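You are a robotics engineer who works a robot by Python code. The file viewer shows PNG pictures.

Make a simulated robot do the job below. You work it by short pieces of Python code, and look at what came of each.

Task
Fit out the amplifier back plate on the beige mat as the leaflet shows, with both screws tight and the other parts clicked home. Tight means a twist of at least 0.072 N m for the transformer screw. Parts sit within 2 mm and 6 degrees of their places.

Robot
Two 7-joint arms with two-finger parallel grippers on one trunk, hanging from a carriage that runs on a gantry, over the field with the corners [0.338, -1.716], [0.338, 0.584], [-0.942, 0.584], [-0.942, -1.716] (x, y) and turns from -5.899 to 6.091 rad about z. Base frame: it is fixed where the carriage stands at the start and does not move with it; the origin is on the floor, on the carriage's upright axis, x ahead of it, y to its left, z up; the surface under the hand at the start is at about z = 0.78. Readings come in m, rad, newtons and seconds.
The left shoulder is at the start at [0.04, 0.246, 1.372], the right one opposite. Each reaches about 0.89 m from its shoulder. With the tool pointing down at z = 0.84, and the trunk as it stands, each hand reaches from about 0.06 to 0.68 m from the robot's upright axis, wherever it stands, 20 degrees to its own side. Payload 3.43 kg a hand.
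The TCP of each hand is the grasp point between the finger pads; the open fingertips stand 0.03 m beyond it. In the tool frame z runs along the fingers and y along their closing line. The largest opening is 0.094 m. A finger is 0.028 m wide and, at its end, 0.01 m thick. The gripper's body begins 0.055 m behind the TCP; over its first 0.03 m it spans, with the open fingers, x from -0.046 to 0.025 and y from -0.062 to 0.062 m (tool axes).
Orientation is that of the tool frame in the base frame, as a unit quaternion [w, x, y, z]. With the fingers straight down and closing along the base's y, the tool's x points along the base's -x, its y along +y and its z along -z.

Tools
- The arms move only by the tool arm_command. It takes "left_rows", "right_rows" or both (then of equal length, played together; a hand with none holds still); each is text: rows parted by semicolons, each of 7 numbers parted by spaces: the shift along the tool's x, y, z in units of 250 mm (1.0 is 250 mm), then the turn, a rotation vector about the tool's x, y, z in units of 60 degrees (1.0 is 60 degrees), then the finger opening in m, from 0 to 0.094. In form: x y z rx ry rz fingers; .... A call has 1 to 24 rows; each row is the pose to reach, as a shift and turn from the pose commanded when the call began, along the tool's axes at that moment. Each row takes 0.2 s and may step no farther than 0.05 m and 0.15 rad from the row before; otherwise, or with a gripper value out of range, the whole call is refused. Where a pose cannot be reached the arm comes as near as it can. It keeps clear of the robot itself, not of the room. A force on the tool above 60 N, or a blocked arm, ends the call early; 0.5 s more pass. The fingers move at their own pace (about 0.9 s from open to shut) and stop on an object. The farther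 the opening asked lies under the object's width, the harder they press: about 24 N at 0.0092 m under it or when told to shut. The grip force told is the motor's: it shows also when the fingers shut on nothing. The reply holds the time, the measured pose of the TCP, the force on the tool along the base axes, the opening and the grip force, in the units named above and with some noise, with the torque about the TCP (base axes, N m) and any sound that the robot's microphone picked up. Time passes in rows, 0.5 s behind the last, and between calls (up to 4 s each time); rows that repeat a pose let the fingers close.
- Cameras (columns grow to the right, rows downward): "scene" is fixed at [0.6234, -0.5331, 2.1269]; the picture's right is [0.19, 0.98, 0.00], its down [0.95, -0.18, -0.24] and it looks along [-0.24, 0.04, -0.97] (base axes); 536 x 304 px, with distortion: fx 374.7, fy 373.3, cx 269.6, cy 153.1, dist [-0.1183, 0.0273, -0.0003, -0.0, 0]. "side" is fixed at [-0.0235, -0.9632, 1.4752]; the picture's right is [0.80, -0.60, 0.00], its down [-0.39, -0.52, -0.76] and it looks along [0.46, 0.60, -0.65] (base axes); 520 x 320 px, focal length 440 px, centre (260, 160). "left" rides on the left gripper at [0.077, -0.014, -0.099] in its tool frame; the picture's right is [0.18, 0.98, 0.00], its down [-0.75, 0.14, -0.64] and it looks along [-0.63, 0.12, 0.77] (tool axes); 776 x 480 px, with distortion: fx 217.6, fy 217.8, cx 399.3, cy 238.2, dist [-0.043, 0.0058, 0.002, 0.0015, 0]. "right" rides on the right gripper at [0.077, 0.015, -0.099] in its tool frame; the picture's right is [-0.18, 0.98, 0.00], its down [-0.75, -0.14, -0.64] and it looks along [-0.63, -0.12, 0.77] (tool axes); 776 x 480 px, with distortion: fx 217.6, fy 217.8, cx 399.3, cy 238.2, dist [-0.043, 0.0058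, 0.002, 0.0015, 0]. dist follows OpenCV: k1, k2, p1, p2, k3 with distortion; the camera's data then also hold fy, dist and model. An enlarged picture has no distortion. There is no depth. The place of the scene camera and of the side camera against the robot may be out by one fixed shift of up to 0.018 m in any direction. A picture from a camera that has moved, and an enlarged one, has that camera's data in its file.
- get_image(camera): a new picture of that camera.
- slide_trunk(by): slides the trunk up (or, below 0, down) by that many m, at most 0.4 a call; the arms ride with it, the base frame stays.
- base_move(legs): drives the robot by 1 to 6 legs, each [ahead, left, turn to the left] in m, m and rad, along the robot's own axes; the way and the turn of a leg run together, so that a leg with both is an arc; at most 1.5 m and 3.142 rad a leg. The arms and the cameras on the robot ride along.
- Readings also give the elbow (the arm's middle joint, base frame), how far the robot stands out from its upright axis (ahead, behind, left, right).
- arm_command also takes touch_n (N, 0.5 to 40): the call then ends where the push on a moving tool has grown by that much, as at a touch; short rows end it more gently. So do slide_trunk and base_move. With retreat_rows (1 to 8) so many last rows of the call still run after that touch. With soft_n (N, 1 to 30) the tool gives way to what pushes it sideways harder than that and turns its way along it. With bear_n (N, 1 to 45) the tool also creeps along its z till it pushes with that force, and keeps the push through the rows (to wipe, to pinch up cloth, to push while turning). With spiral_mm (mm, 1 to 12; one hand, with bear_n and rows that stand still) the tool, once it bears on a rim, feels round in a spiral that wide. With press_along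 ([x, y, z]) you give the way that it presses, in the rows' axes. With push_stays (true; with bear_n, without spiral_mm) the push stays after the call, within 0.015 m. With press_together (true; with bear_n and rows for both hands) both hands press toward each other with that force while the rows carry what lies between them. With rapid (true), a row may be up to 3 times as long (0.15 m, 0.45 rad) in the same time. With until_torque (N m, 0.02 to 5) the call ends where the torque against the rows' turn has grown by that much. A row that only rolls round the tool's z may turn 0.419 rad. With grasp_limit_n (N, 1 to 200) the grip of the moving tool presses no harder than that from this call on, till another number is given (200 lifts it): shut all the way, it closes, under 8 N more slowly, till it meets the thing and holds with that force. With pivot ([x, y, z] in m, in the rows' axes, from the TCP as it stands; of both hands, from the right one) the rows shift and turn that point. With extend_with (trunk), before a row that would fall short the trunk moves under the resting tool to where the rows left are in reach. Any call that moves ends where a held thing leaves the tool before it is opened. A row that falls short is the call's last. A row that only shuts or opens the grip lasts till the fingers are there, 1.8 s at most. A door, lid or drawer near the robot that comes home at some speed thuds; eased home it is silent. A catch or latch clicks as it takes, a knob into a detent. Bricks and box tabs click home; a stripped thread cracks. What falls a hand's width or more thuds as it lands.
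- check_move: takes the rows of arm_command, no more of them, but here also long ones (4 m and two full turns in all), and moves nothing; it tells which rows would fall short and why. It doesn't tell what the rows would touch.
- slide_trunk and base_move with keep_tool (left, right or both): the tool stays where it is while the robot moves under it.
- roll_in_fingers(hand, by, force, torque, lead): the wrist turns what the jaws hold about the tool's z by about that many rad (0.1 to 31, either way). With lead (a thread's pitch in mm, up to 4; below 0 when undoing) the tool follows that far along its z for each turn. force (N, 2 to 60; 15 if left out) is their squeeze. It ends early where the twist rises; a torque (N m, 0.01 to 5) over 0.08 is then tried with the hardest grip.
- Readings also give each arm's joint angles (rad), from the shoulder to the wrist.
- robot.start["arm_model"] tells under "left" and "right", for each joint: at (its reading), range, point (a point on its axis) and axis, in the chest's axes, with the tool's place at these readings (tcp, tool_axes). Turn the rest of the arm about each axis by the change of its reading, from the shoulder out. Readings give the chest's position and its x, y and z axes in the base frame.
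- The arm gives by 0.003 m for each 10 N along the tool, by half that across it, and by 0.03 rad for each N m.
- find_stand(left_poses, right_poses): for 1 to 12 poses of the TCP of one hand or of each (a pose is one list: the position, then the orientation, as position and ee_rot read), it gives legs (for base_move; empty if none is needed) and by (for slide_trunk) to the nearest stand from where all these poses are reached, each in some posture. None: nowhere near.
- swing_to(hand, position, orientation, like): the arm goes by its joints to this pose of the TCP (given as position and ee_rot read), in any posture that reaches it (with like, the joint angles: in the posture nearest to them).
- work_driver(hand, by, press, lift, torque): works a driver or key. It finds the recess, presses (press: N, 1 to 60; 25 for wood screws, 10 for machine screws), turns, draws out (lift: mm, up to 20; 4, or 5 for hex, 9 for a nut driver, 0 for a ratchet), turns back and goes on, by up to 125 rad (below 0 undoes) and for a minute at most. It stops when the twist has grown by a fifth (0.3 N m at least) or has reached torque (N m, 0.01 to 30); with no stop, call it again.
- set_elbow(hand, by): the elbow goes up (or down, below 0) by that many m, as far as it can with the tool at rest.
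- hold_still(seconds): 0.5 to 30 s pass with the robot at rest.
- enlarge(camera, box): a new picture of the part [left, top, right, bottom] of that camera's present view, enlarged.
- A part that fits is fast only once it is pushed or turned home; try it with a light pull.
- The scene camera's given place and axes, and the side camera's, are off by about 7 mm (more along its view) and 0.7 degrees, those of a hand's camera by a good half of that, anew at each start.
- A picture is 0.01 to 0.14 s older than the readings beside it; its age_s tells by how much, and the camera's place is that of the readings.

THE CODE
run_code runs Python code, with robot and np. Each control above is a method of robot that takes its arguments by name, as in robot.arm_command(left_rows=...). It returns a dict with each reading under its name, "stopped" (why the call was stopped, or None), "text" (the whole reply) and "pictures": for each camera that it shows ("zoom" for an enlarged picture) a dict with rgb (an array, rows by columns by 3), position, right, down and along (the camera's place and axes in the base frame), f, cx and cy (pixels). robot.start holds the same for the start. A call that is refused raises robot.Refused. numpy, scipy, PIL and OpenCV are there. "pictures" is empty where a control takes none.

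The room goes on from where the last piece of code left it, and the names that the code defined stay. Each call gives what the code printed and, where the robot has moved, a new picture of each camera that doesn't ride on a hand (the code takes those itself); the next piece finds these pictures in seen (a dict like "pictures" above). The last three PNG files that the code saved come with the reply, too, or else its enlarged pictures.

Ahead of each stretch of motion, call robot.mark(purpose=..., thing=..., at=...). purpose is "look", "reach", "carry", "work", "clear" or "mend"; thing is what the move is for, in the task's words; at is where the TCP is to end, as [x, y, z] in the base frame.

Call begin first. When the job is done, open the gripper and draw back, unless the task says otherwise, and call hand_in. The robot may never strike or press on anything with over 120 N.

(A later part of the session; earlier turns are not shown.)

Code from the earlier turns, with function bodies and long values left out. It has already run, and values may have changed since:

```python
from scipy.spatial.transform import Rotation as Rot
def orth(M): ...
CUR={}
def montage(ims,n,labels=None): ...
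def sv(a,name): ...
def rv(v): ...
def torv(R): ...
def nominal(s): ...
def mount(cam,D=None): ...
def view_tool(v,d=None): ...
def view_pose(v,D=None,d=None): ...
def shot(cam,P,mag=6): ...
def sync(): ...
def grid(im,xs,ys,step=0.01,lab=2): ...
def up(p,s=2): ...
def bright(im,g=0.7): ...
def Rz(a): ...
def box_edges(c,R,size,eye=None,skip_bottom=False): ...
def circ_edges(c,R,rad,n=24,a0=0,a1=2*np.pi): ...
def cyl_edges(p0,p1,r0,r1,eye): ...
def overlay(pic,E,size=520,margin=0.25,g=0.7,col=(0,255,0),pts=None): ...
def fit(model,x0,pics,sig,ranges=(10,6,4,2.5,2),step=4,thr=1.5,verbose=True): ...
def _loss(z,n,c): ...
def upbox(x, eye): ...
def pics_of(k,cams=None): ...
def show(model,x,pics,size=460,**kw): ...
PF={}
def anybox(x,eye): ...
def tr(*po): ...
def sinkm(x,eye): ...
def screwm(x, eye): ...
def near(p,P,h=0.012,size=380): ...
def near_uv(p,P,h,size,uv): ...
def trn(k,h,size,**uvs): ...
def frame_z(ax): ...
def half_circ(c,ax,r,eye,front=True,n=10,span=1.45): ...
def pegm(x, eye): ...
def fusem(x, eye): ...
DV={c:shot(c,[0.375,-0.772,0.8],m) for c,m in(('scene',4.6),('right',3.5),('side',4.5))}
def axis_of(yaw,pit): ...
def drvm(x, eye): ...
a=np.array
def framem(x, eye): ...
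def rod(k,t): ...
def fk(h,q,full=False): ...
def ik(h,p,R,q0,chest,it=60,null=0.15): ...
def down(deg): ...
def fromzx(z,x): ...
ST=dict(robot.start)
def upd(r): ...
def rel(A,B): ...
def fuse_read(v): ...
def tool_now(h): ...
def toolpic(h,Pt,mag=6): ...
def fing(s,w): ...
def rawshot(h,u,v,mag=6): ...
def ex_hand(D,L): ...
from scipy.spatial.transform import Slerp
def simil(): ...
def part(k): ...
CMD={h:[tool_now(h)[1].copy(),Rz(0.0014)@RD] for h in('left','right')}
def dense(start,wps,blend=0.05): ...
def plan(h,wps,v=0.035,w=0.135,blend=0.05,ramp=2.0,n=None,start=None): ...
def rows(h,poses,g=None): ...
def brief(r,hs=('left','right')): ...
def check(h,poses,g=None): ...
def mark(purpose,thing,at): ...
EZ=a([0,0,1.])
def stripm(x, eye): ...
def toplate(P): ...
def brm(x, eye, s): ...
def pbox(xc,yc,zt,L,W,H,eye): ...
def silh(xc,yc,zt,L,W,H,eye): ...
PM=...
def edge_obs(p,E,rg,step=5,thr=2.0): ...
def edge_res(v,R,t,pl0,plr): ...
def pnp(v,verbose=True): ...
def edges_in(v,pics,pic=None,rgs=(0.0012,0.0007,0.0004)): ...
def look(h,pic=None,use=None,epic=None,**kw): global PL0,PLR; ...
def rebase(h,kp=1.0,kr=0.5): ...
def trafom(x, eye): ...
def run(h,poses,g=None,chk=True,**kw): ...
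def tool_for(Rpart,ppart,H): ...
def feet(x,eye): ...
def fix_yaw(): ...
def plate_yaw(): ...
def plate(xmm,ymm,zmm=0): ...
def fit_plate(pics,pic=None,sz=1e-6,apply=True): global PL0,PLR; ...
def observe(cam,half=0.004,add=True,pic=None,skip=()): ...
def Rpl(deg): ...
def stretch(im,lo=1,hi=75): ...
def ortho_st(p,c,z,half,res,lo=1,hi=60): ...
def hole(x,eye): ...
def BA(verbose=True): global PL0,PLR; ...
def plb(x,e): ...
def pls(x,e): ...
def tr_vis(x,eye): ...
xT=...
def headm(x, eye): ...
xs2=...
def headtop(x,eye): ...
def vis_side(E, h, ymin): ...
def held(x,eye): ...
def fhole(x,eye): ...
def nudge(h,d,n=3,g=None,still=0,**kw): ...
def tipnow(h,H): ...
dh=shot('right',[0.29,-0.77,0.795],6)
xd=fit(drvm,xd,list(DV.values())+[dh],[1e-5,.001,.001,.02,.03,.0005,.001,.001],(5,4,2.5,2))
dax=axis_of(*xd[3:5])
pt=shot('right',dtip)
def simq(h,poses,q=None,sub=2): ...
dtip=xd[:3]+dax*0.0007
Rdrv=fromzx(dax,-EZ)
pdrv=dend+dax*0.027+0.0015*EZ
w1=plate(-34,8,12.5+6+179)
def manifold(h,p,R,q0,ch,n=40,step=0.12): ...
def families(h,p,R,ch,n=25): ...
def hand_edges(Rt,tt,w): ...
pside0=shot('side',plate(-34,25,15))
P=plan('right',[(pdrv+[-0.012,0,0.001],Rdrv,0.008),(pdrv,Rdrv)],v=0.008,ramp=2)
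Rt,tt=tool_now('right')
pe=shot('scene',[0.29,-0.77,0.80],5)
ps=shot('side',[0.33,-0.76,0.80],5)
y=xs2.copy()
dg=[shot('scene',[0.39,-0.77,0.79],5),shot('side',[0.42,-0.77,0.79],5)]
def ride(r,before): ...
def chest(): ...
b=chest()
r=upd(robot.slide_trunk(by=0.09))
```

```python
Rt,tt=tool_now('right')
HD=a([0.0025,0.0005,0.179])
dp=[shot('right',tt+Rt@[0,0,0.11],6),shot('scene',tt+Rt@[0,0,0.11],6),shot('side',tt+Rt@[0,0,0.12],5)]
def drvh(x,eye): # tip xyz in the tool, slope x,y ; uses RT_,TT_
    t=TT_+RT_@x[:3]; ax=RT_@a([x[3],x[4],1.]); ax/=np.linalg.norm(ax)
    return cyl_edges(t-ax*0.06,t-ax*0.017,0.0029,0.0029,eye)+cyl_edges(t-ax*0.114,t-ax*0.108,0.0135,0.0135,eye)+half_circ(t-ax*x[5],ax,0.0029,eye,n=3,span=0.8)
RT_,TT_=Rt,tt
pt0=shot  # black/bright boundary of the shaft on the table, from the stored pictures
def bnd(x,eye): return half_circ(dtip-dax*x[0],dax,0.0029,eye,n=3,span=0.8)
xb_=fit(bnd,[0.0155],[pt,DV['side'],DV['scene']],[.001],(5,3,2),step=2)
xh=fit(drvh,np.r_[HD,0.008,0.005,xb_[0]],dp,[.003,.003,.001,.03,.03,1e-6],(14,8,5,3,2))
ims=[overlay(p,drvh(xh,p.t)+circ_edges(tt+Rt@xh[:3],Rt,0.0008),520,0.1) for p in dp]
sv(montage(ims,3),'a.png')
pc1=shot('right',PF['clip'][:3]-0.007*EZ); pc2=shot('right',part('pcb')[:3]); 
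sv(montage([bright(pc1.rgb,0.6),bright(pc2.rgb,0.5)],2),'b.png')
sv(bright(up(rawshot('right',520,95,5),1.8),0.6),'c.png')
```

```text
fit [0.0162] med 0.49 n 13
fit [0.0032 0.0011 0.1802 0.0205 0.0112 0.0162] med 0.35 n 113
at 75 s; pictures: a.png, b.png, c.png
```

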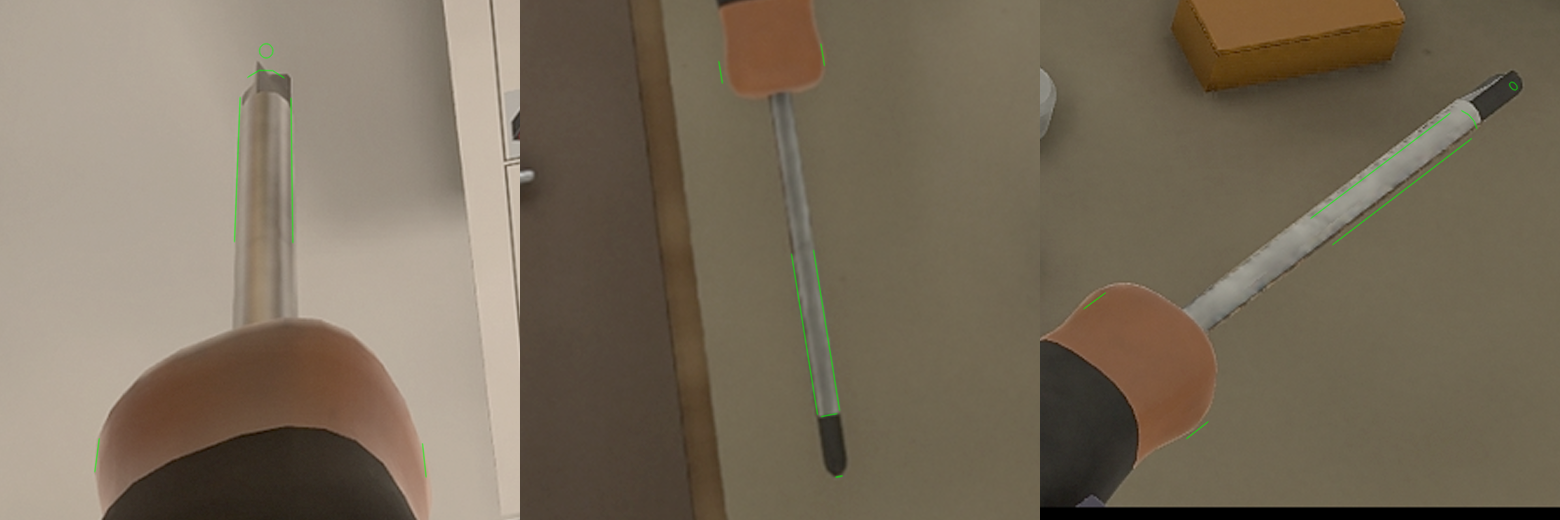

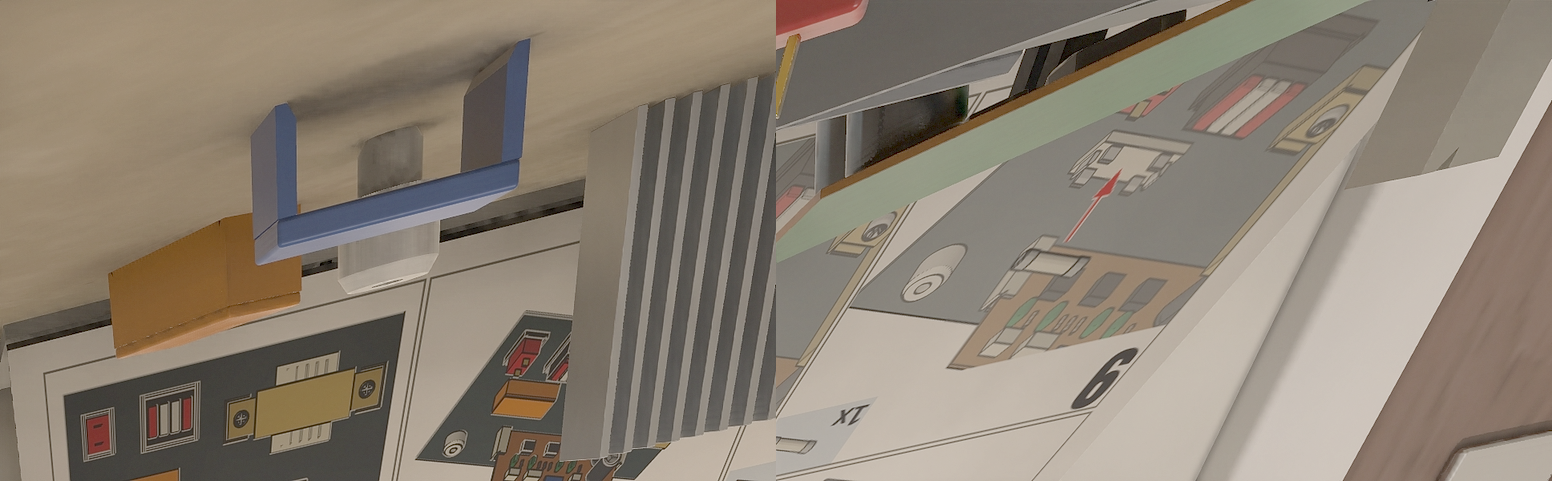

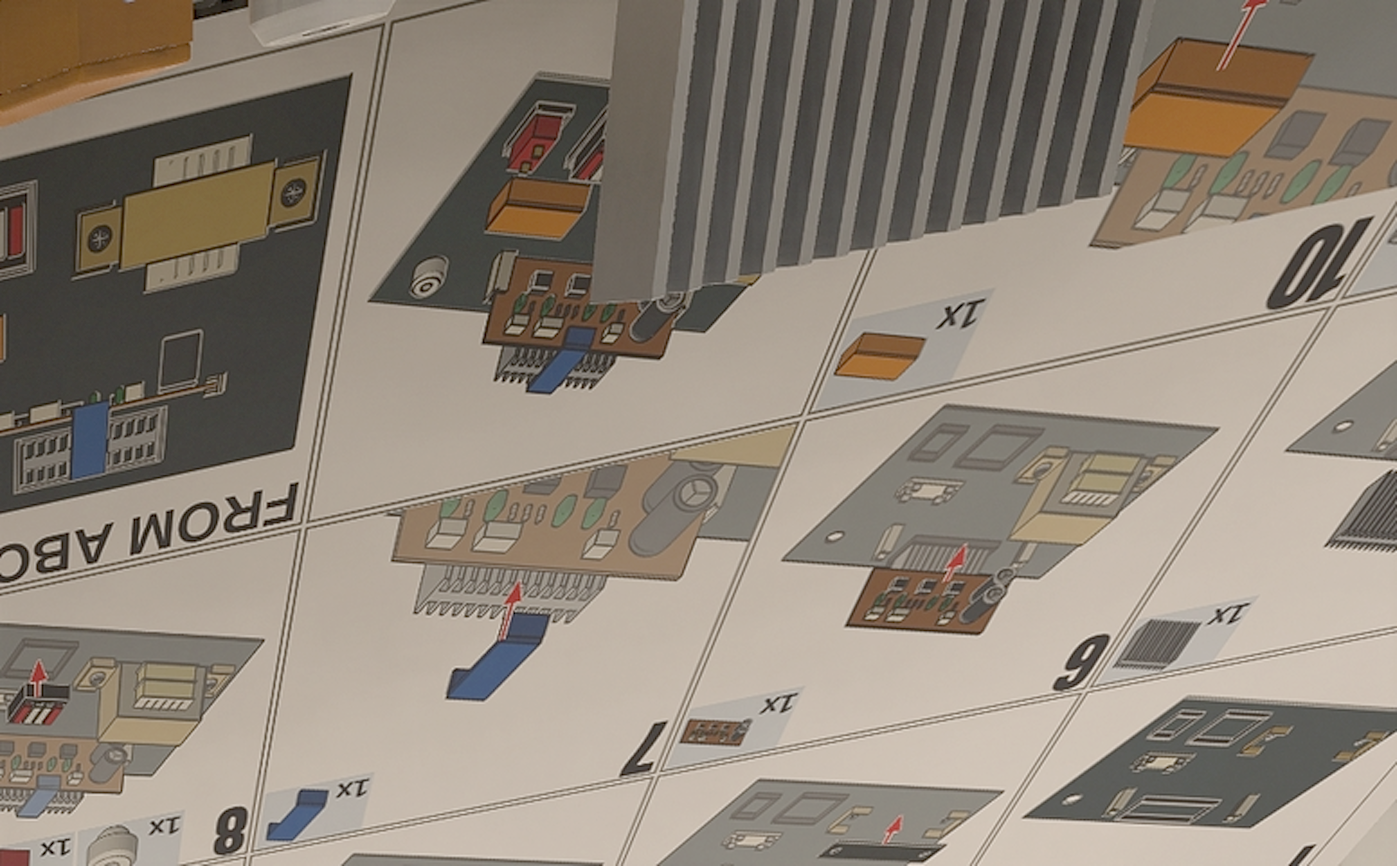

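```python
xh=fit(drvh,np.r_[0.0007,0.0012,0.180,0.003,0.008,xb_[0]],dp,[.003,.003,.001,.03,.03,1e-6],(5,4,3,2))
sv(montage([overlay(p,drvh(xh,p.t)+circ_edges(tt+Rt@xh[:3],Rt,0.0008),420,0.1) for p in dp],3),'a.png')
mark('carry','screwdriver',w1)
b=chest(); r=upd(robot.base_move(legs=[[0,0.15,0]])); ride(r,b); brief(r)
p0,R0=CMD['right']
w1=plate(-34,8,12.5+10+180); w2=plate(-34,84,12.5+10+180)
for d in(0,20,-20):
    Rw=down(d); sl=Slerp([0,1],Rot.from_matrix([R0,Rw]))
    P=plan('right',[(w1+[0,-0.02,0.04],Rw,0.02),(w1,Rw)],v=0.03,ramp=3)
    print(d,len(P),check('right',P+[(w1+0.055*EZ,Rw),(w2+0.055*EZ,Rw),(w2,Rw)],0.0)[:200], min((p+R@xh[:3])[2] for p,R in P[:-5]))
    print(np.round(simq('right',P)[-1][0],2))
```

```text
fit [0.001  0.0021 0.1805 0.0251 0.0212 0.0162] med 0.47 n 128
stopped: None | time: 76.6 | left_position: [0.4211, -0.0483, 0.991] | left_ee_rot: [-0.003, -0.129, 0.992, 0.0] | left_wrist_force: [0.3, -0.5, -0.4] | left_wrist_torque: [0.0, -0.01, 0.01] | left_grip_width: 0.03 | left_grip_force: 0.1 | left_joint angles: [0.052, -0.028, 0.194, 1.765, -0.148, -1.819, 0.213] | left_elbow: [0.0674, -0.107, 1.1251] | right_position: [0.2947, -0.6291, 0.8869] | right_ee_rot: [0.684, 0.0, 0.73, -0.001] | right_wrist_force: [0.2, -1.2, -1.6] | right_wrist_torque: [-0.01, 0.07, 0.03] | right_grip_width: 0.0332 | right_grip_force: 23.9 | right_joint angles: [-0.588, 0.031, 0.059, 1.429, -0.047, 0.665, 0.028] | right_elbow: [-0.1404, -0.6098, 1.1623] | chest position: [-0.0198, -0.3505, 1.4618]
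0 16 every row is in reach 0.8285584115563018
[ 0.23  0.38 -1.    1.9   1.25 -1.99 -0.23]
20 16 every row is in reach 0.8286036797366656
[-0.05  0.21 -0.6   1.98  0.52 -1.86 -0.24]
-20 16 every row is in reach 0.828863449939234
[ 0.2  -0.4   0.    1.97  1.47 -0.35 -1.92]
at 77 s; pictures: scene, side, a.png
```

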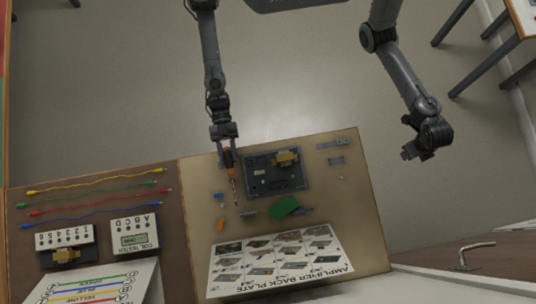

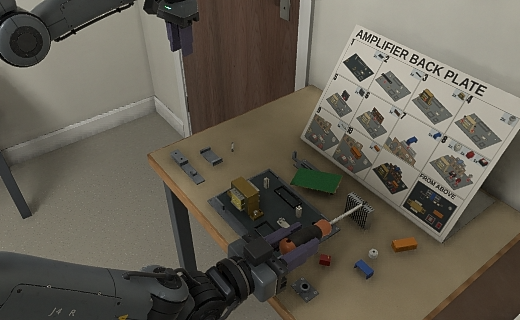

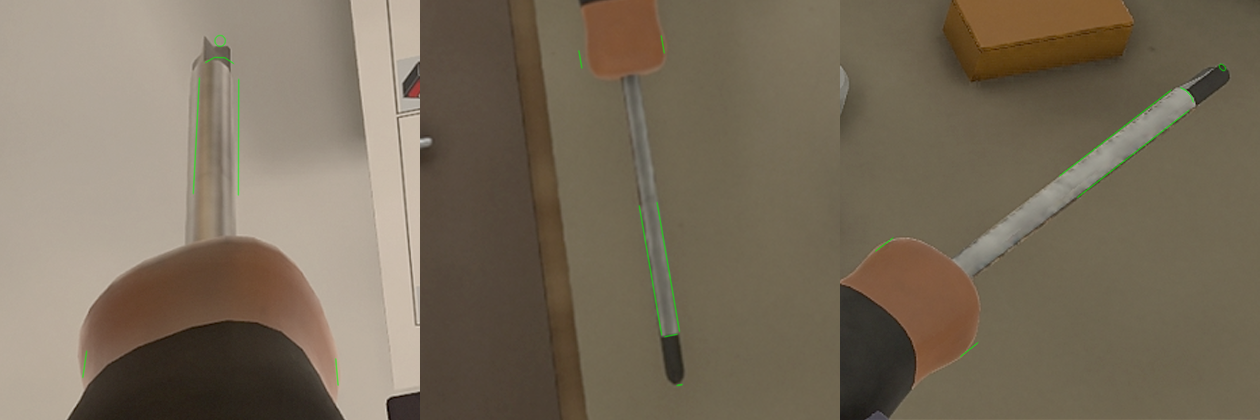

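```python
def plan_pt(h,pt,wps,start=None,**kw):
    s=start or CMD[h]; P=plan(h,wps,start=(s[0]+s[1]@pt,s[1]),**kw); return [(p-R@pt,R) for p,R in P]
HD=a([0.001,0.0011,0.180]); Rw=down(0)
t1=plate(-34,8,12.5+7)
CMD['right'][0]+=[-0.001,-0.0005,-0.0005]
P=plan_pt('right',HD,[(t1+[0,-0.012,0.04],Rw,0.02),(t1+0.012*EZ,Rw)],v=0.022,w=0.125,ramp=2.5)
P+=plan_pt('right',HD,[(t1,Rw)],start=P[-1],n=4,ramp=1.5); print(len(P),max(np.linalg.norm(P[i+1][0]-P[i][0]) for i in range(len(P)-1)))
mark('carry','screwdriver',P[-1][0])
r=run('right',P)
v=look('right',pic='c.png'); Rt,tt=tool_now('right'); RT_,TT_=Rt,tt
dp=[shot('right',tt+Rt@[0,0,0.14],6),shot('side',tt+Rt@[0,0,0.13],5)]
xh=fit(drvh,np.r_[HD,0.003,0.008,xb_[0]],dp,[.003,.003,.001,.03,.03,1e-6],(8,5,4,3,2))
print(toplate(tt+Rt@xh[:3]))
y=xs2.copy(); y[:3]=plate(-34,8,12.45)
sv(montage([overlay(p,drvh(xh,p.t)+circ_edges(tt+Rt@xh[:3],Rt,0.0008)+headtop(y,0),700,0.1) for p in dp],2),'a.png')
```

```text
20 0.023125006404332845
stopped: None | time: 83.3 | right_position: [0.3319, -0.4735, 0.995] | right_ee_rot: [-0.001, 0.001, 1.0, 0.001] | right_wrist_force: [-0.5, 0.1, -0.6] | right_wrist_torque: [0.0, 0.0, -0.02] | right_grip_width: 0.0329 | right_grip_force: 23.2 | right_joint angles: [-0.136, 0.072, -0.393, 1.984, 0.061, -1.833, 0.34] | right_elbow: [0.0034, -0.6086, 1.1216] | right joints allow a turn about the tool's z of: [3.142, 0.0] | chest position: [-0.0198, -0.3501, 1.4617]
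right {'F1': [-0.42, -1.0], 'F2': [-0.39, -0.34], 'F3': [0.45, -0.24], 'G1': [-0.45, -1.11], 'G2': [-0.44, -1.05], 'G3': [-0.39, -1.0], 'G4': [-0.43, -1.12], 'S1': [-0.25, 0.32], 'S2': [-0.24, 0.43], 'P1': [0.68, -0.35]}
pnp d [-0.81  0.9   0.28  0.44  0.39 -0.93] sd [0.43 0.69 0.15 0.15 0.14 0.06] res {'F1': 0.5, 'F2': 0.7, 'F3': 1.2, 'G1': 0.2, 'G2': 0.1, 'G3': 0.5, 'G4': 0.4, 'S1': 0.1, 'S2': 0.1, 'P1': 0.8}
tool [ 0.3321 -0.4735  0.9941] plate [-33.17   7.71 198.81] rot vs down [ 0.0019  0.0014 -0.0014] | vs CMD [-0.17  0.81 -0.69] [ 1.9  1.4 -1.4]
fit [-0.0002  0.0006  0.1801 -0.0163  0.0066  0.0162] med 0.51 n 86
[-33.1908   8.643   18.7507]
at 83 s; pictures: scene, side, c.png, a.png
```

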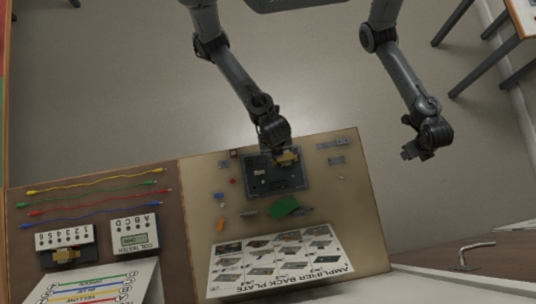

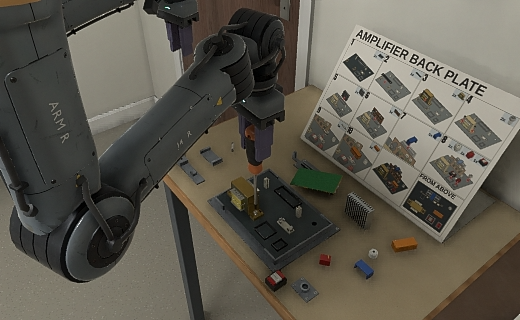

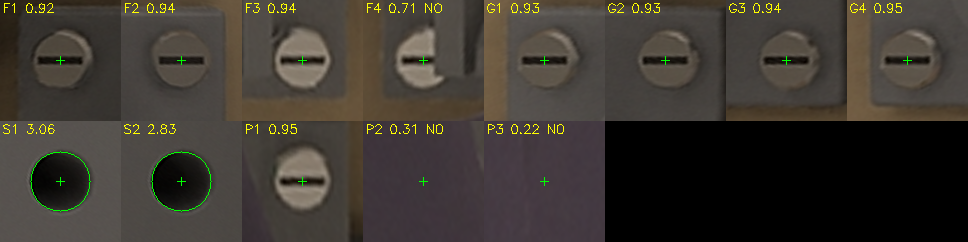

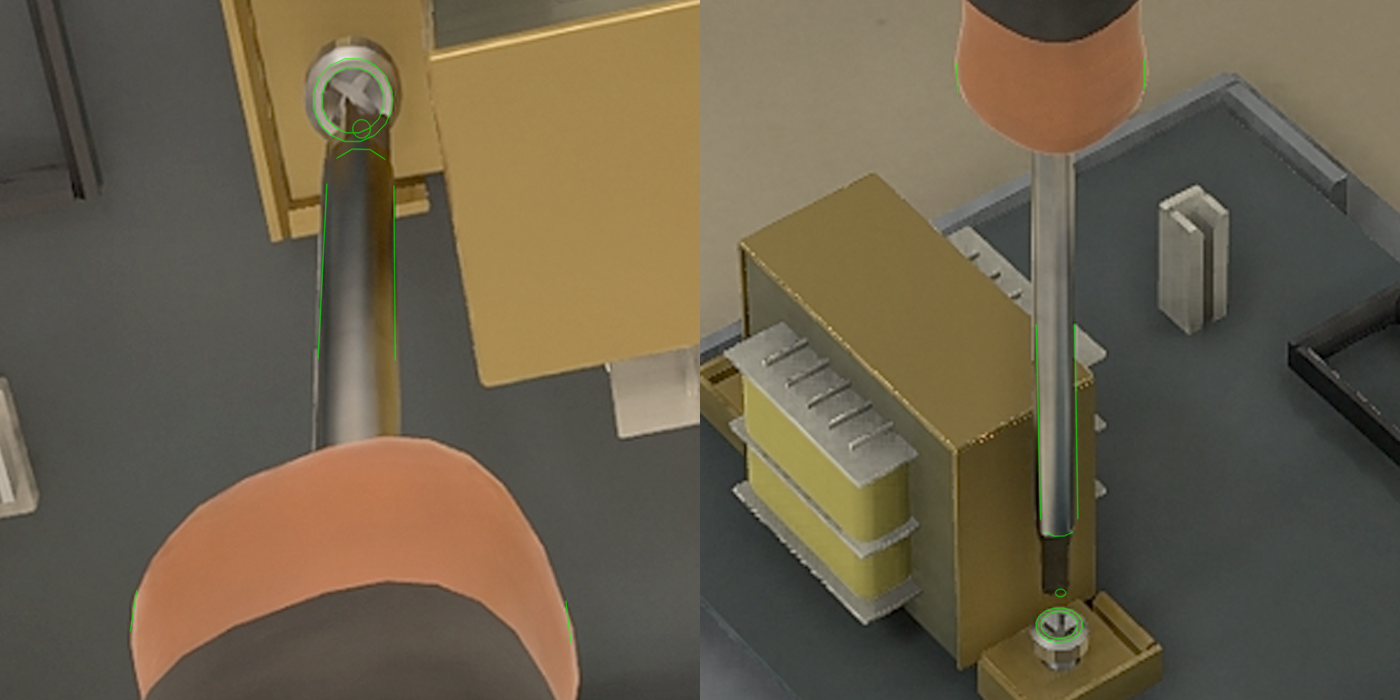

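```python
mark('work','first transformer screw',tt-0.012*EZ)
r=upd(robot.work_driver(hand='right',by=60,press=10,lift=4,torque=0.12)); print(r['text'])
v=look('right'); Rt,tt=tool_now('right'); RT_,TT_=Rt,tt
dp=[shot('right',tt+Rt@[0,0,0.16],6),shot('side',plate(-34,8,30),6)]
print(toplate(tt+Rt@xh[:3]))
sv(montage([overlay(p,headtop(y,0)+circ_edges(tt+Rt@xh[:3],Rt,0.0008),700,1.8,0.55) for p in dp],2),'a.png')
```

```text
time: 133.8
left_position: [0.4209, -0.0483, 0.9909]
left_ee_rot: [-0.003, -0.129, 0.992, 0.0]
left_wrist_force: [-0.8, -1.1, 0.3]
left_wrist_torque: [0.02, -0.02, 0.01]
left_grip_width: 0.03
left_grip_force: 0.1
left_joint angles: [0.052, -0.028, 0.194, 1.766, -0.148, -1.819, 0.213]
left_elbow: [0.0674, -0.107, 1.1251]
right_position: [0.3283, -0.4715, 0.9823]
right_ee_rot: [0.011, 0.385, 0.923, 0.005]
right_wrist_force: [-1.8, -1.5, 0.1]
right_wrist_torque: [-0.06, 0.17, 0.07]
right_grip_width: 0.0329
right_grip_force: 24.3
right_joint angles: [-0.108, 0.169, -0.541, 1.969, 0.374, -1.78, 0.983]
right_elbow: [0.0118, -0.6364, 1.1225]
trunk travel left (down, up): [-0.695, 0.086]
robot x, y, heading: [-0.0213, -0.3504, -0.003]
stands out: [0.489, 0.094, 0.354, 0.357]
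chest position: [-0.0198, -0.3503, 1.4615]
chest axes: [[1.0, -0.0018, -0.0001], [0.0018, 1.0, -0.0003], [0.0001, 0.0003, 1.0]]
turned: 1.204
stopped: the twist has grown
right {'F1': [-0.14, 0.6], 'F2': [-0.03, 0.8], 'F3': [0.02, 0.72], 'G1': [-0.27, 0.49], 'G2': [-0.25, 0.55], 'G3': [-0.2, 0.54], 'G4': [-0.18, 0.46], 'P1': [-0.1, 0.69], 'P2': [-0.08, 0.74], 'P3': [-0.11, 0.66]}
pnp d [ 0.38 -0.57  0.46 -0.01 -0.23 -0.22] sd [0.64 0.63 0.23 0.14 0.15 0.09] res {'F1': 0.3, 'F2': 0.5, 'F3': 0.4, 'G1': 0.6, 'G2': 0.5, 'G3': 0.3, 'G4': 0.3, 'P1': 0.4, 'P2': 0.7, 'P3': 0.3}
tool [ 0.3283 -0.4711  0.982 ] plate [-37.    10.08 186.73] rot vs down [ 0.0109 -0.0243 -0.7909] | vs CMD [ -4.     3.18 -12.77] [  10.9  -24.3 -790.9]
[-31.7529  10.4277   6.7394]
at 134 s; pictures: scene, side, a.png
```

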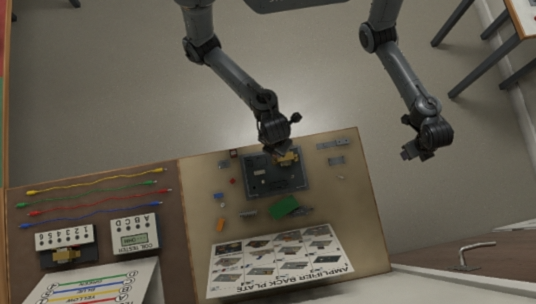

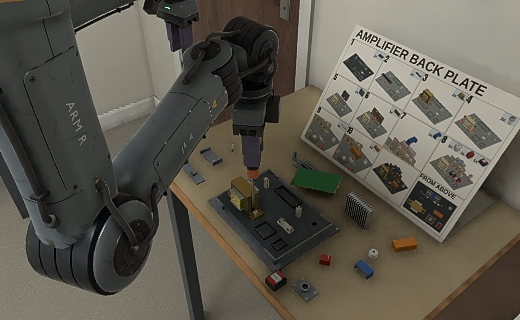

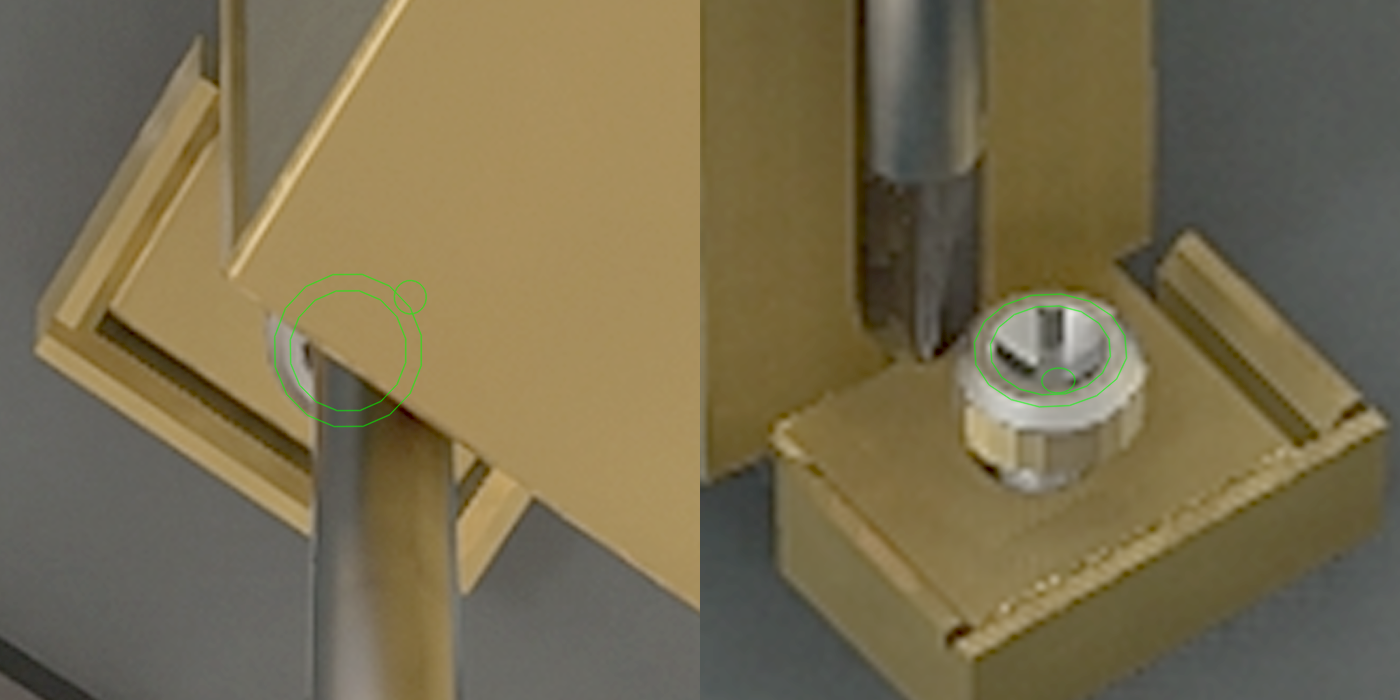

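```python
print({k:v_ for k,v_ in r.items() if k not in('text','pictures') and not k.startswith(('left','right'))})
dp=[shot('right',tt+Rt@[0,0,0.11],5),shot('side',tt+Rt@[0,0,0.11],4)]
sv(montage([bright(up(dp[0],1.4))[:,200:900],bright(up(dp[1],2.1))[:,200:900]],2),'a.png')
sv(CUR['right']['rgb'],'b.png')
```

```text
{'stopped': 'the twist has grown', 'time': 133.8, 'trunk travel left (down, up)': [-0.695, 0.086], 'robot x, y, heading': [-0.0213, -0.3504, -0.003], 'stands out': [0.489, 0.094, 0.354, 0.357], 'chest position': [-0.0198, -0.3503, 1.4615], 'chest axes': [[1.0, -0.0018, -0.0001], [0.0018, 1.0, -0.0003], [0.0001, 0.0003, 1.0]], 'turned': 1.204}
at 134 s; pictures: a.png, b.png
```

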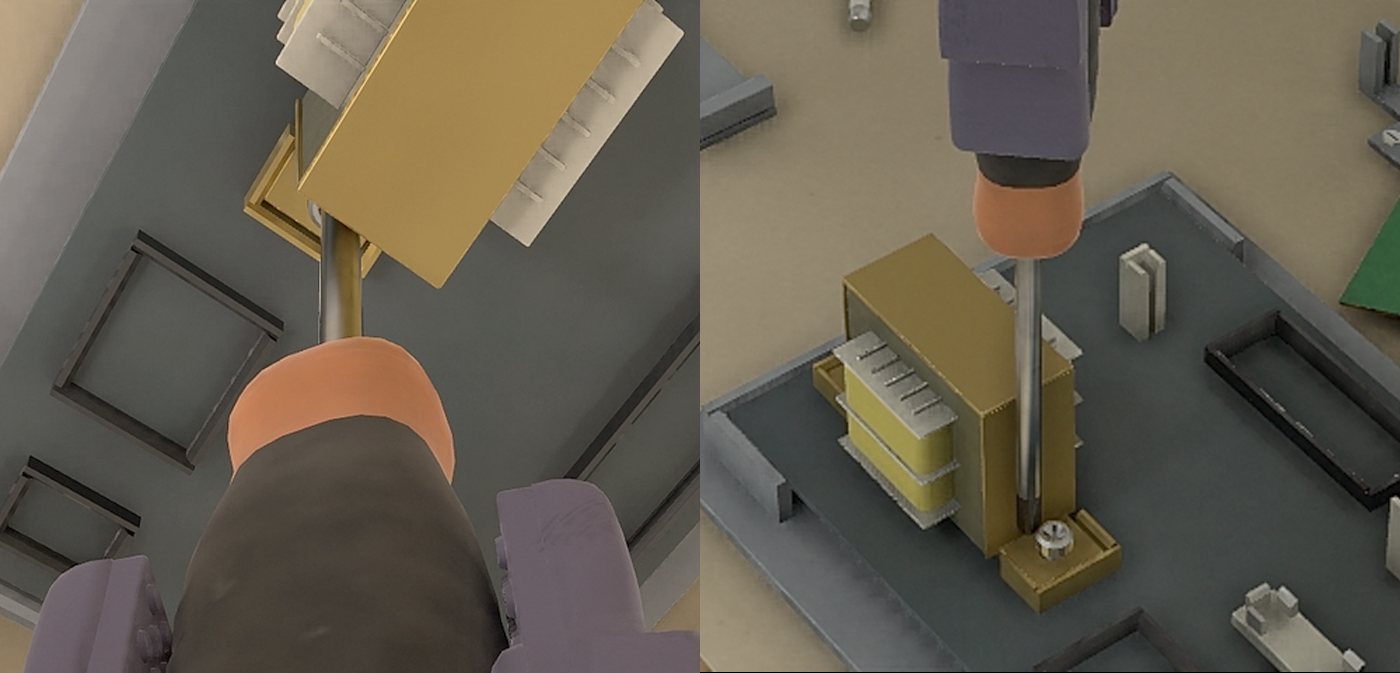

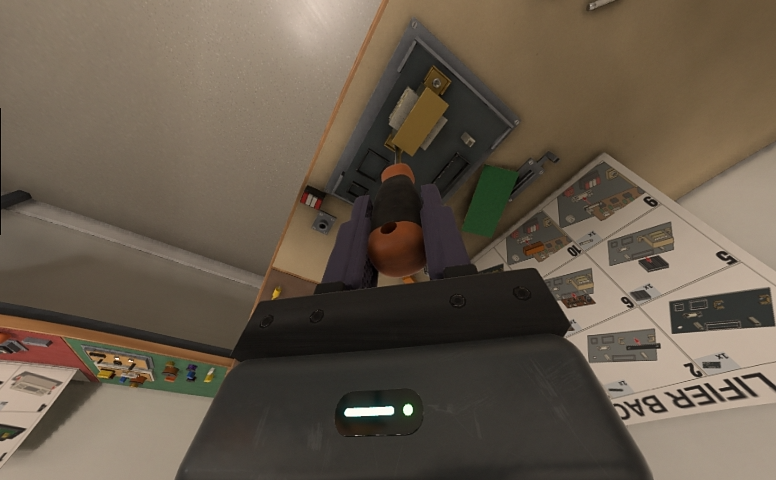

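```python
def drv_edges(t,ax,eye,q,shaft=(0.018,0.07),rear=True,tipring=True):
    rs,sb,rn,s1,r1,s2,r2=q
    E=cyl_edges(t-ax*shaft[1],t-ax*shaft[0],rs,rs,eye)+cyl_edges(t-ax*0.1135,t-ax*0.109,rn,rn,eye)+half_circ(t-ax*s1,ax,r1,eye,n=10,span=1.25)
    if tipring: E+=half_circ(t-ax*sb,ax,rs,eye,n=3,span=0.8)
    if rear: E+=half_circ(t-ax*s2,ax,r2,eye,n=10,span=0.9)
    return E
PP=list(DV.values())+[dh,pt]
z=fit(lambda x,e:drv_edges(x[:3],axis_of(x[3],x[4]),e,x[5:]),np.r_[dtip,xd[3:5],0.003,0.0162,0.0134,0.1245,0.0128,0.1875,0.0164],PP,[1e-6,.0005,.0005,.01,.01,.0001,.0005,.0003,.002,.0005,.002,.0003],(8,5,3,2),step=3)
DQ=z[5:]; DQ[0]=0.003
ims=[overlay(p,drv_edges(z[:3],axis_of(z[3],z[4]),p.t,DQ),450,0.03) for p in(DV['scene'],DV['right2'])]
def dax_h(x): ax=a([x[3],x[4],1.]); return ax/np.linalg.norm(ax)
def fit_drv(x0,dp,rg=(10,6,4,3,2),hand_shaft=(0.018,0.07),tipring=True):
    Rt,tt=tool_now('right')
    m=lambda x,e:drv_edges(tt+Rt@x[:3],Rt@dax_h(x),e,DQ,hand_shaft if np.linalg.norm(e-tt)<0.2 else (0.018,0.088),rear=np.linalg.norm(e-tt)<0.2,tipring=tipring or np.linalg.norm(e-tt)>0.2)
    x=fit(m,x0,dp,[.005,.003,.002,.05,.03],rg,step=3); ax=Rt@dax_h(x)
    print('tip',toplate(tt+Rt@x[:3]),'axis',ax,'at tcp',x[:2]-x[2]*x[3:5]); return x,[overlay(p,m(x,p.t)[:-10 if p.cam=='right' else None]+circ_edges(tt+Rt@x[:3],Rt,0.0008),450,0.05) for p in dp[:2]]
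dp.append(shot('right',tt+Rt@[0.016,0,-0.008],5))
xh,im2=fit_drv(a([0.005,0.0,0.180,0.03,0.0]),dp,hand_shaft=(0.025,0.07),tipring=False)
sv(montage(ims+im2,4),'a.png')
```

```text
fit [ 0.476  -0.7693  0.7848  0.0059 -0.0566  0.0029  0.0163  0.0137  0.1278  0.0129  0.1891  0.0163] med 0.25 n 514
fit [ 0.0065  0.0002  0.18    0.0317 -0.0022] med 0.7 n 260
tip [-36.7453  14.9556   6.6777] axis [ 0.002   0.0216 -0.9998] at tcp [0.0008 0.0006]
at 134 s; pictures: a.png
```

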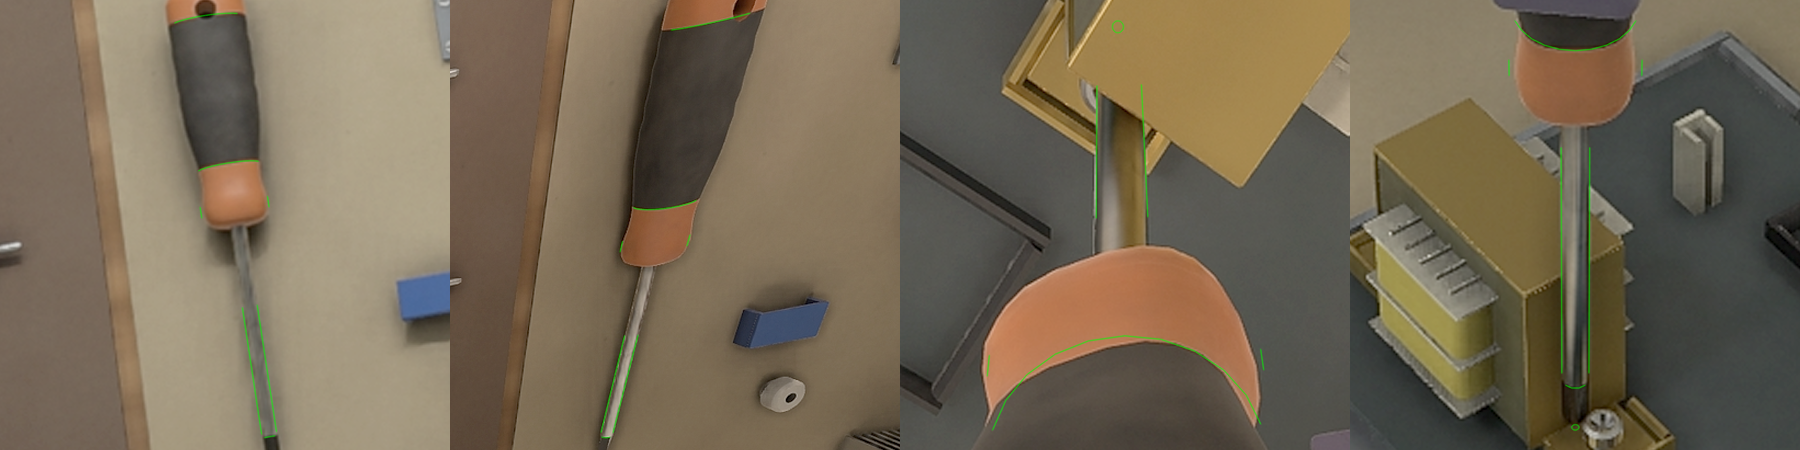

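```python
rebase('right',1,1)
xh=a([0.0058,0.0002,0.180,0.03,0.002])
def Rwork(deg,x=None):
    x=xh if x is None else x; ax=dax_h(x); R=down(deg); w=R@ax; k=np.cross(w,-EZ)
    return rv(k/np.linalg.norm(k)*np.arcsin(np.linalg.norm(k)))@R
p0,R0=CMD['right']; tip0=p0+R0@xh[:3]; t1=plate(-34,8,12.45+4)
P=plan_pt('right',xh[:3],[(tip0+[0,-0.0005,0.014],R0,0.003),(t1+0.004*EZ,Rwork(-8),0.002),(t1,Rwork(-8))],v=0.005,w=0.12,ramp=1.5); print(len(P))
mark('mend','screwdriver',P[-1][0])
r=run('right',P)
v=look('right'); Rt,tt=tool_now('right')
dp=[shot('right',tt+Rt@[0,0,0.14],6),shot('side',tt+Rt@[0,0,0.13],6)]
def fit_drv(x0,dp,rg=(6,4,3,2),sg=(.003,.003,.001,.02,.02)):
    Rt,tt=tool_now('right')
    def m(x,e):
        t=tt+Rt@x[:3]; ax=Rt@dax_h(x); hand=np.linalg.norm(e-tt)<0.2
        return cyl_edges(t-ax*(0.068 if hand else 0.088),t-ax*0.018,0.003,0.003,e)+half_circ(t-ax*0.0163,ax,0.003,e,n=3,span=0.8)
    x=fit(m,x0,dp,sg,rg,step=3,thr=2.5); ax=Rt@dax_h(x)
    print('tip',toplate(tt+Rt@x[:3]),'axis',ax,'at tcp',x[:2]-x[2]*x[3:5]); return x,[overlay(p,m(x,p.t)+circ_edges(tt+Rt@x[:3],Rt,0.0008)+headtop(y,0),700,0.05) for p in dp]
y=xs2.copy(); y[:3]=plate(-34,8,12.45)
xh2,ims=fit_drv(xh,dp); sv(montage(ims,2),'a.png')
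```

```text
rebase [ -4.     3.18 -12.77] [  10.9  -24.3 -790.9]
11
stopped: None | time: 136.4 | right_position: [0.331, -0.4746, 0.9918] | right_ee_rot: [0.018, 0.067, 0.998, 0.001] | right_wrist_force: [0.3, 0.5, -1.3] | right_wrist_torque: [0.01, -0.01, 0.01] | right_grip_width: 0.0329 | right_grip_force: 23.5 | right_joint angles: [-0.138, 0.126, -0.452, 1.997, 0.154, -1.789, 0.45] | right_elbow: [0.0004, -0.6247, 1.1246] | right joints allow a turn about the tool's z of: [3.142, -0.349] | chest position: [-0.0197, -0.35, 1.4617]
right {'F1': [-1.85, 0.67], 'F2': [-1.41, -0.31], 'F3': [-2.03, -0.61], 'G1': [-2.04, 1.01], 'G2': [-1.96, 0.83], 'G3': [-2.09, 0.79], 'G4': [-2.15, 0.91], 'S1': [-1.18, -1.02], 'S2': [-1.12, -1.12], 'P1': [-2.43, -0.56], 'P2': [-2.41, -0.7]}
pnp d [0.22 0.09 2.03 0.96 0.78 0.38] sd [0.38 0.52 0.14 0.11 0.12 0.05] res {'F1': 0.1, 'F2': 0.4, 'F3': 0.4, 'G1': 0.3, 'G2': 0.1, 'G3': 0.3, 'G4': 0.3, 'S1': 0.3, 'S2': 0.1, 'P1': 0.6, 'P2': 0.5}
tool [ 0.3314 -0.473   0.9913] plate [-33.83   8.16 195.96] rot vs down [ 0.0011 -0.0383 -0.1338] | vs CMD [-0.25  0.06 -0.58] [ 4.5 -8.8  5.9]
fit [0.0056 0.0003 0.1814 0.0221 0.001 ] med 0.43 n 166
tip [-32.442    8.9019  14.4737] axis [ 0.0164  0.0024 -0.9999] at tcp [0.0016 0.0001]
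at 136 s; pictures: scene, side, a.png
```

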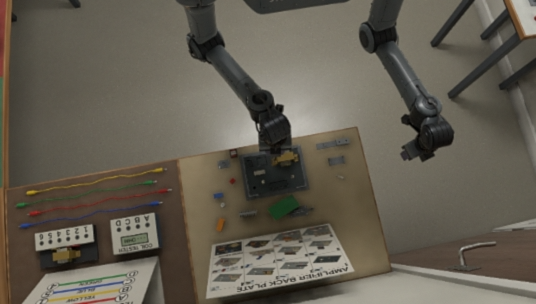

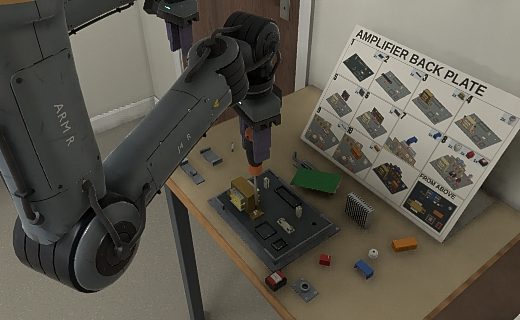

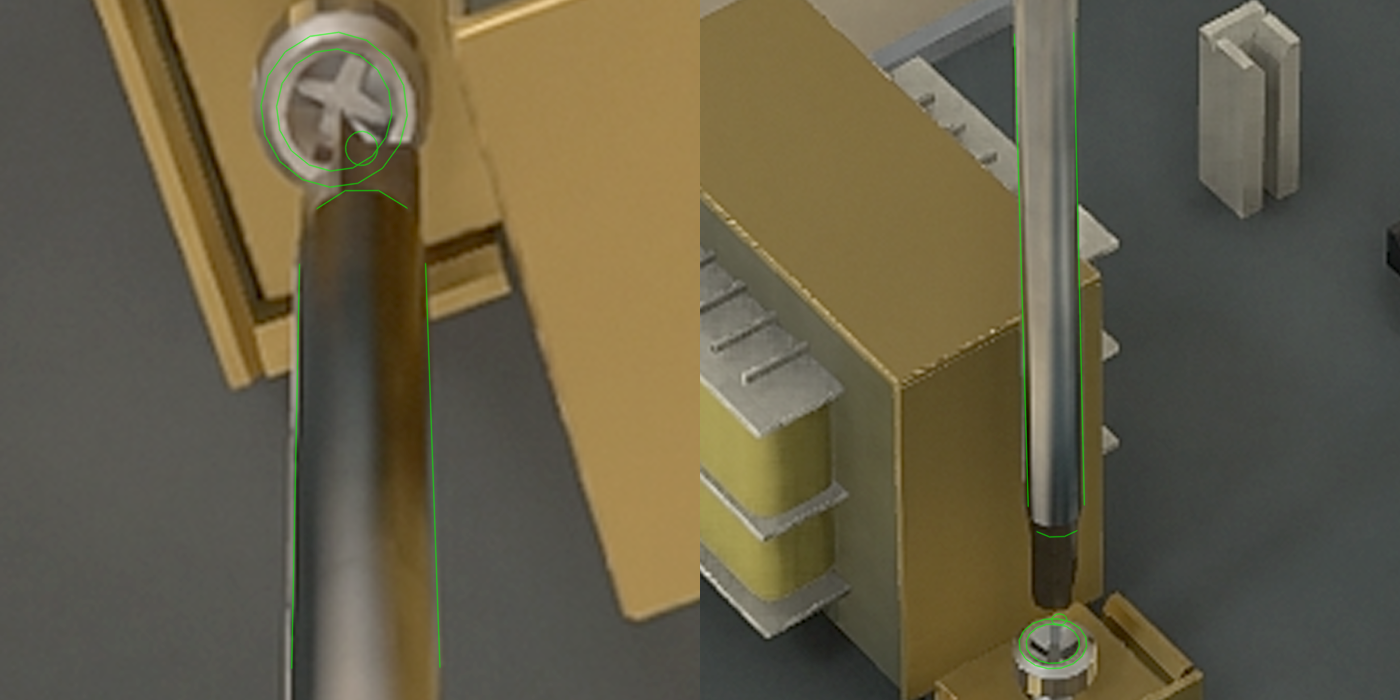

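```python
xh=a([0.0058,0.0005,0.1799,0.027,0.004])
fit_plate({'br1':shot('side',plate(*PM['br1'][0])),'post1':shot('side',plate(*PM['post1'][0])),'post2':shot('side',plate(*PM['post2'][0])),'fh':shot('right',plate(*PM['fh'][0])),'ssock':shot('right',plate(*PM['ssock'][0])),'gh':shot('right',plate(*PM['gh'][0]))})
print(tipnow('right',xh[:3]))
rebase('right',0.7,0.8)
t1=plate(-34,8,12.45-0.8)
P=plan_pt('right',xh[:3],[(t1+0.0025*EZ,Rwork(-8),0.001),(t1,Rwork(-8))],n=4,ramp=1)
mark('work','first transformer screw',P[-1][0]-0.005*EZ)
r=run('right',P)
r=run('right',[P[-1]]*4,bear_n=6)
def see_drv(yy=8,name='a.png',extra=()):
    v=look('right'); Rt,tt=tool_now('right'); print('tip',tipnow('right',xh[:3]),'axis',Rt@dax_h(xh))
    ps=[shot('right',plate(-34,yy,14),6),shot('side',plate(-34,yy,14),6)]+[shot(c,plate(-34,yy,14),6) for c in extra]
    y=xs2.copy(); y[:3]=plate(-34,yy,12.45)
    sv(montage([overlay(p,headtop(y,0)[:16:2],520,1.2,0.55) for p in ps],len(ps)),name); return ps
ps=see_drv()
```

```text
plate moved by [ 0.46  0.31 -0.38  0.  ]
PD [-0.11  0.3  -0.03]
[-33.1005   8.8397  15.9713]
rebase [-0.25  0.06 -0.58] [ 4.5 -8.8  5.9]
stopped: None | time: 137.4 | right_position: [0.3315, -0.4723, 0.9873] | right_ee_rot: [0.014, 0.071, 0.997, -0.003] | right_wrist_force: [-0.9, 0.6, -0.1] | right_wrist_torque: [-0.01, 0.0, 0.02] | right_grip_width: 0.0329 | right_grip_force: 24.2 | right_joint angles: [-0.129, 0.126, -0.459, 1.981, 0.155, -1.792, 0.461] | right_elbow: [0.0043, -0.6272, 1.1217] | right joints allow a turn about the tool's z of: [3.142, -0.349] | chest position: [-0.0198, -0.3501, 1.4617]
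stopped: None | time: 138.3 | right_position: [0.3316, -0.4723, 0.9856] | right_ee_rot: [0.014, 0.071, 0.997, -0.003] | right_wrist_force: [-0.2, 0.3, 7.2] | right_mean force: [0.0, -0.05, 2.51] | right_wrist_torque: [0.0, 0.1, 0.03] | right_grip_width: 0.0329 | right_grip_force: 24.3 | right_joint angles: [-0.129, 0.124, -0.459, 1.97, 0.155, -1.784, 0.461] | right_elbow: [0.005, -0.6233, 1.124] | right joints allow a turn about the tool's z of: [3.142, -0.349] | chest position: [-0.0196, -0.3502, 1.4618]
right {'F1': [-0.31, -0.72], 'F2': [-0.45, -0.21], 'F3': [-0.07, -0.14], 'G1': [-0.28, -0.88], 'G2': [-0.29, -0.81], 'G3': [-0.3, -0.83], 'G4': [-0.27, -0.88], 'S1': [-0.45, 0.06], 'P1': [0.22, -0.18], 'P2': [0.31, -0.17]}
pnp d [ 0.25  0.38 -0.32  0.87  0.15 -0.82] sd [0.4  0.54 0.16 0.12 0.12 0.05] res {'F1': 0.4, 'F2': 0.6, 'F3': 0.2, 'G1': 0.1, 'G2': 0.2, 'G3': 0.4, 'G4': 0.3, 'S1': 0.2, 'P1': 0.6, 'P2': 0.6}
tool [ 0.3328 -0.4723  0.9846] plate [-32.94   8.57 189.3 ] rot vs down [-0.0074 -0.0281 -0.143 ] | vs CMD [ 0.1   0.48 -2.34] [-1.6 -1.3 -3.4]
tip [-33.6686   8.2001   9.3067] axis [ 0.0013 -0.0016 -1.    ]
at 138 s; pictures: scene, side, a.png
```

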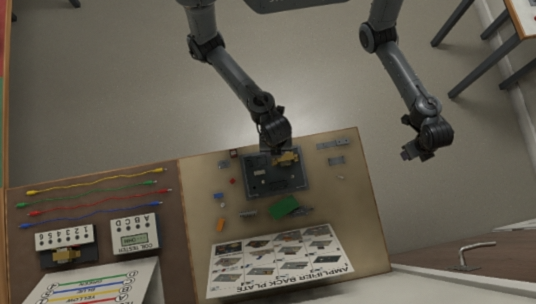

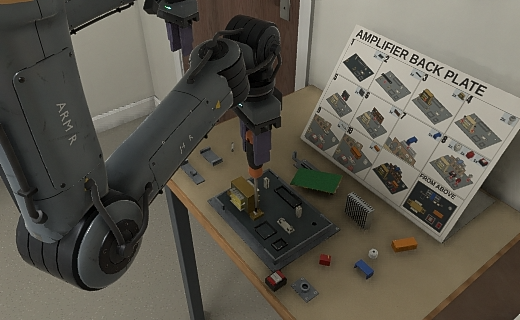

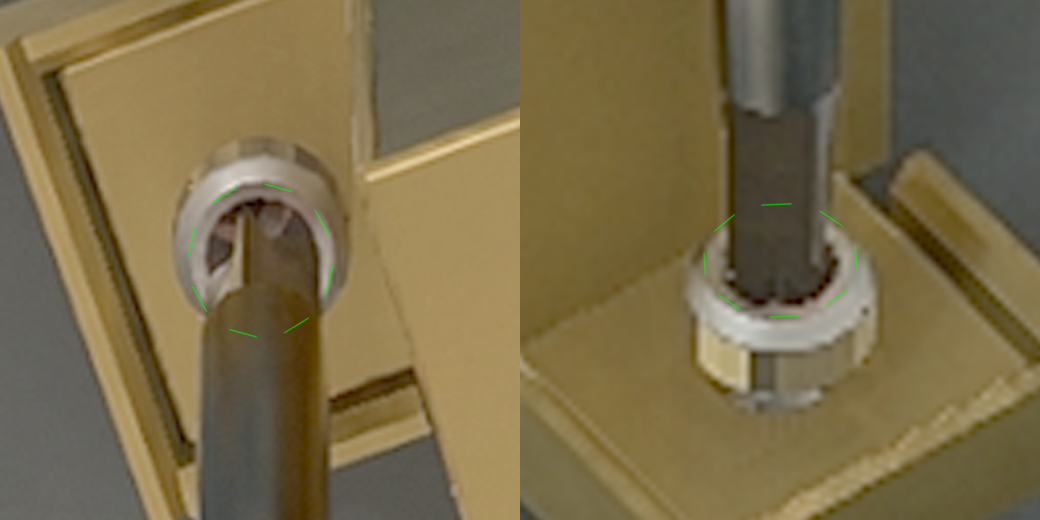

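```python
def zrebase(h):
    CMD[h][0][2]=tool_now(h)[1][2]-max(0,ST[h+'_wrist_force'][2]+0.9)*0.0003
def about(pose,pt,ang,dz=0,dxy=(0,0)):
    p,R=pose; c=p+R@pt; Rn=Rz(ang)@R; return (c+[dxy[0],dxy[1],dz]-Rn@pt,Rn)
def prof(n,ramp=1.0):
    t=np.linspace(0,n,50*n+1); vel=np.minimum(1,np.minimum(t,n-t)/ramp); c=np.r_[0,np.cumsum((vel[1:]+vel[:-1])/2)]; return c[50::50]/c[-1]
zrebase('right')
P=[about(CMD['right'],xh[:3],-np.radians(172)*s) for s in prof(22)]
r=run('right',P,bear_n=7,until_torque=0.1)
ps=see_drv()
```

```text
stopped: None | time: 143.2 | right_position: [0.3324, -0.4731, 0.9842] | right_ee_rot: [-0.002, 1.0, -0.002, -0.018] | right_wrist_force: [-1.2, 0.5, 7.5] | right_wrist_torque: [-0.06, 0.19, 0.0] | right_grip_width: 0.0329 | right_grip_force: 24.0 | right_joint angles: [0.133, 0.305, -0.862, 1.869, 1.107, -1.939, 2.922] | right_elbow: [0.0849, -0.6766, 1.1368] | right joints allow a turn about the tool's z of: [0.175, -3.142] | chest position: [-0.0196, -0.3502, 1.4617]
right {'F1': [-0.29, 0.77], 'F2': [-0.22, 0.45], 'F3': [-0.48, 0.49], 'G1': [-0.29, 0.91], 'G2': [-0.33, 0.74], 'G3': [-0.32, 0.82], 'G4': [-0.3, 0.88], 'S1': [-0.27, 0.22], 'S2': [-0.24, 0.14]}
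pnp d [ 0.12  0.22  0.04 -0.04 -0.34 -0.19] sd [0.42 0.75 0.18 0.16 0.13 0.06] res {'F1': 0.2, 'F2': 0.2, 'F3': 0.4, 'G1': 0.4, 'G2': 0.9, 'G3': 0.0, 'G4': 0.2, 'S1': 0.0, 'S2': 0.2}
tool [ 0.3318 -0.4731  0.9834] plate [-33.92   7.75 188.1 ] rot vs down [ 0.0532 -0.0052  3.1386] | vs CMD [ 1.03 -0.03  1.23] [-0.7  6.9 -2.6]
tip [-34.2201   7.8339   8.1079] axis [-0.0069 -0.0007 -1.    ]
at 143 s; pictures: scene, side, a.png
```

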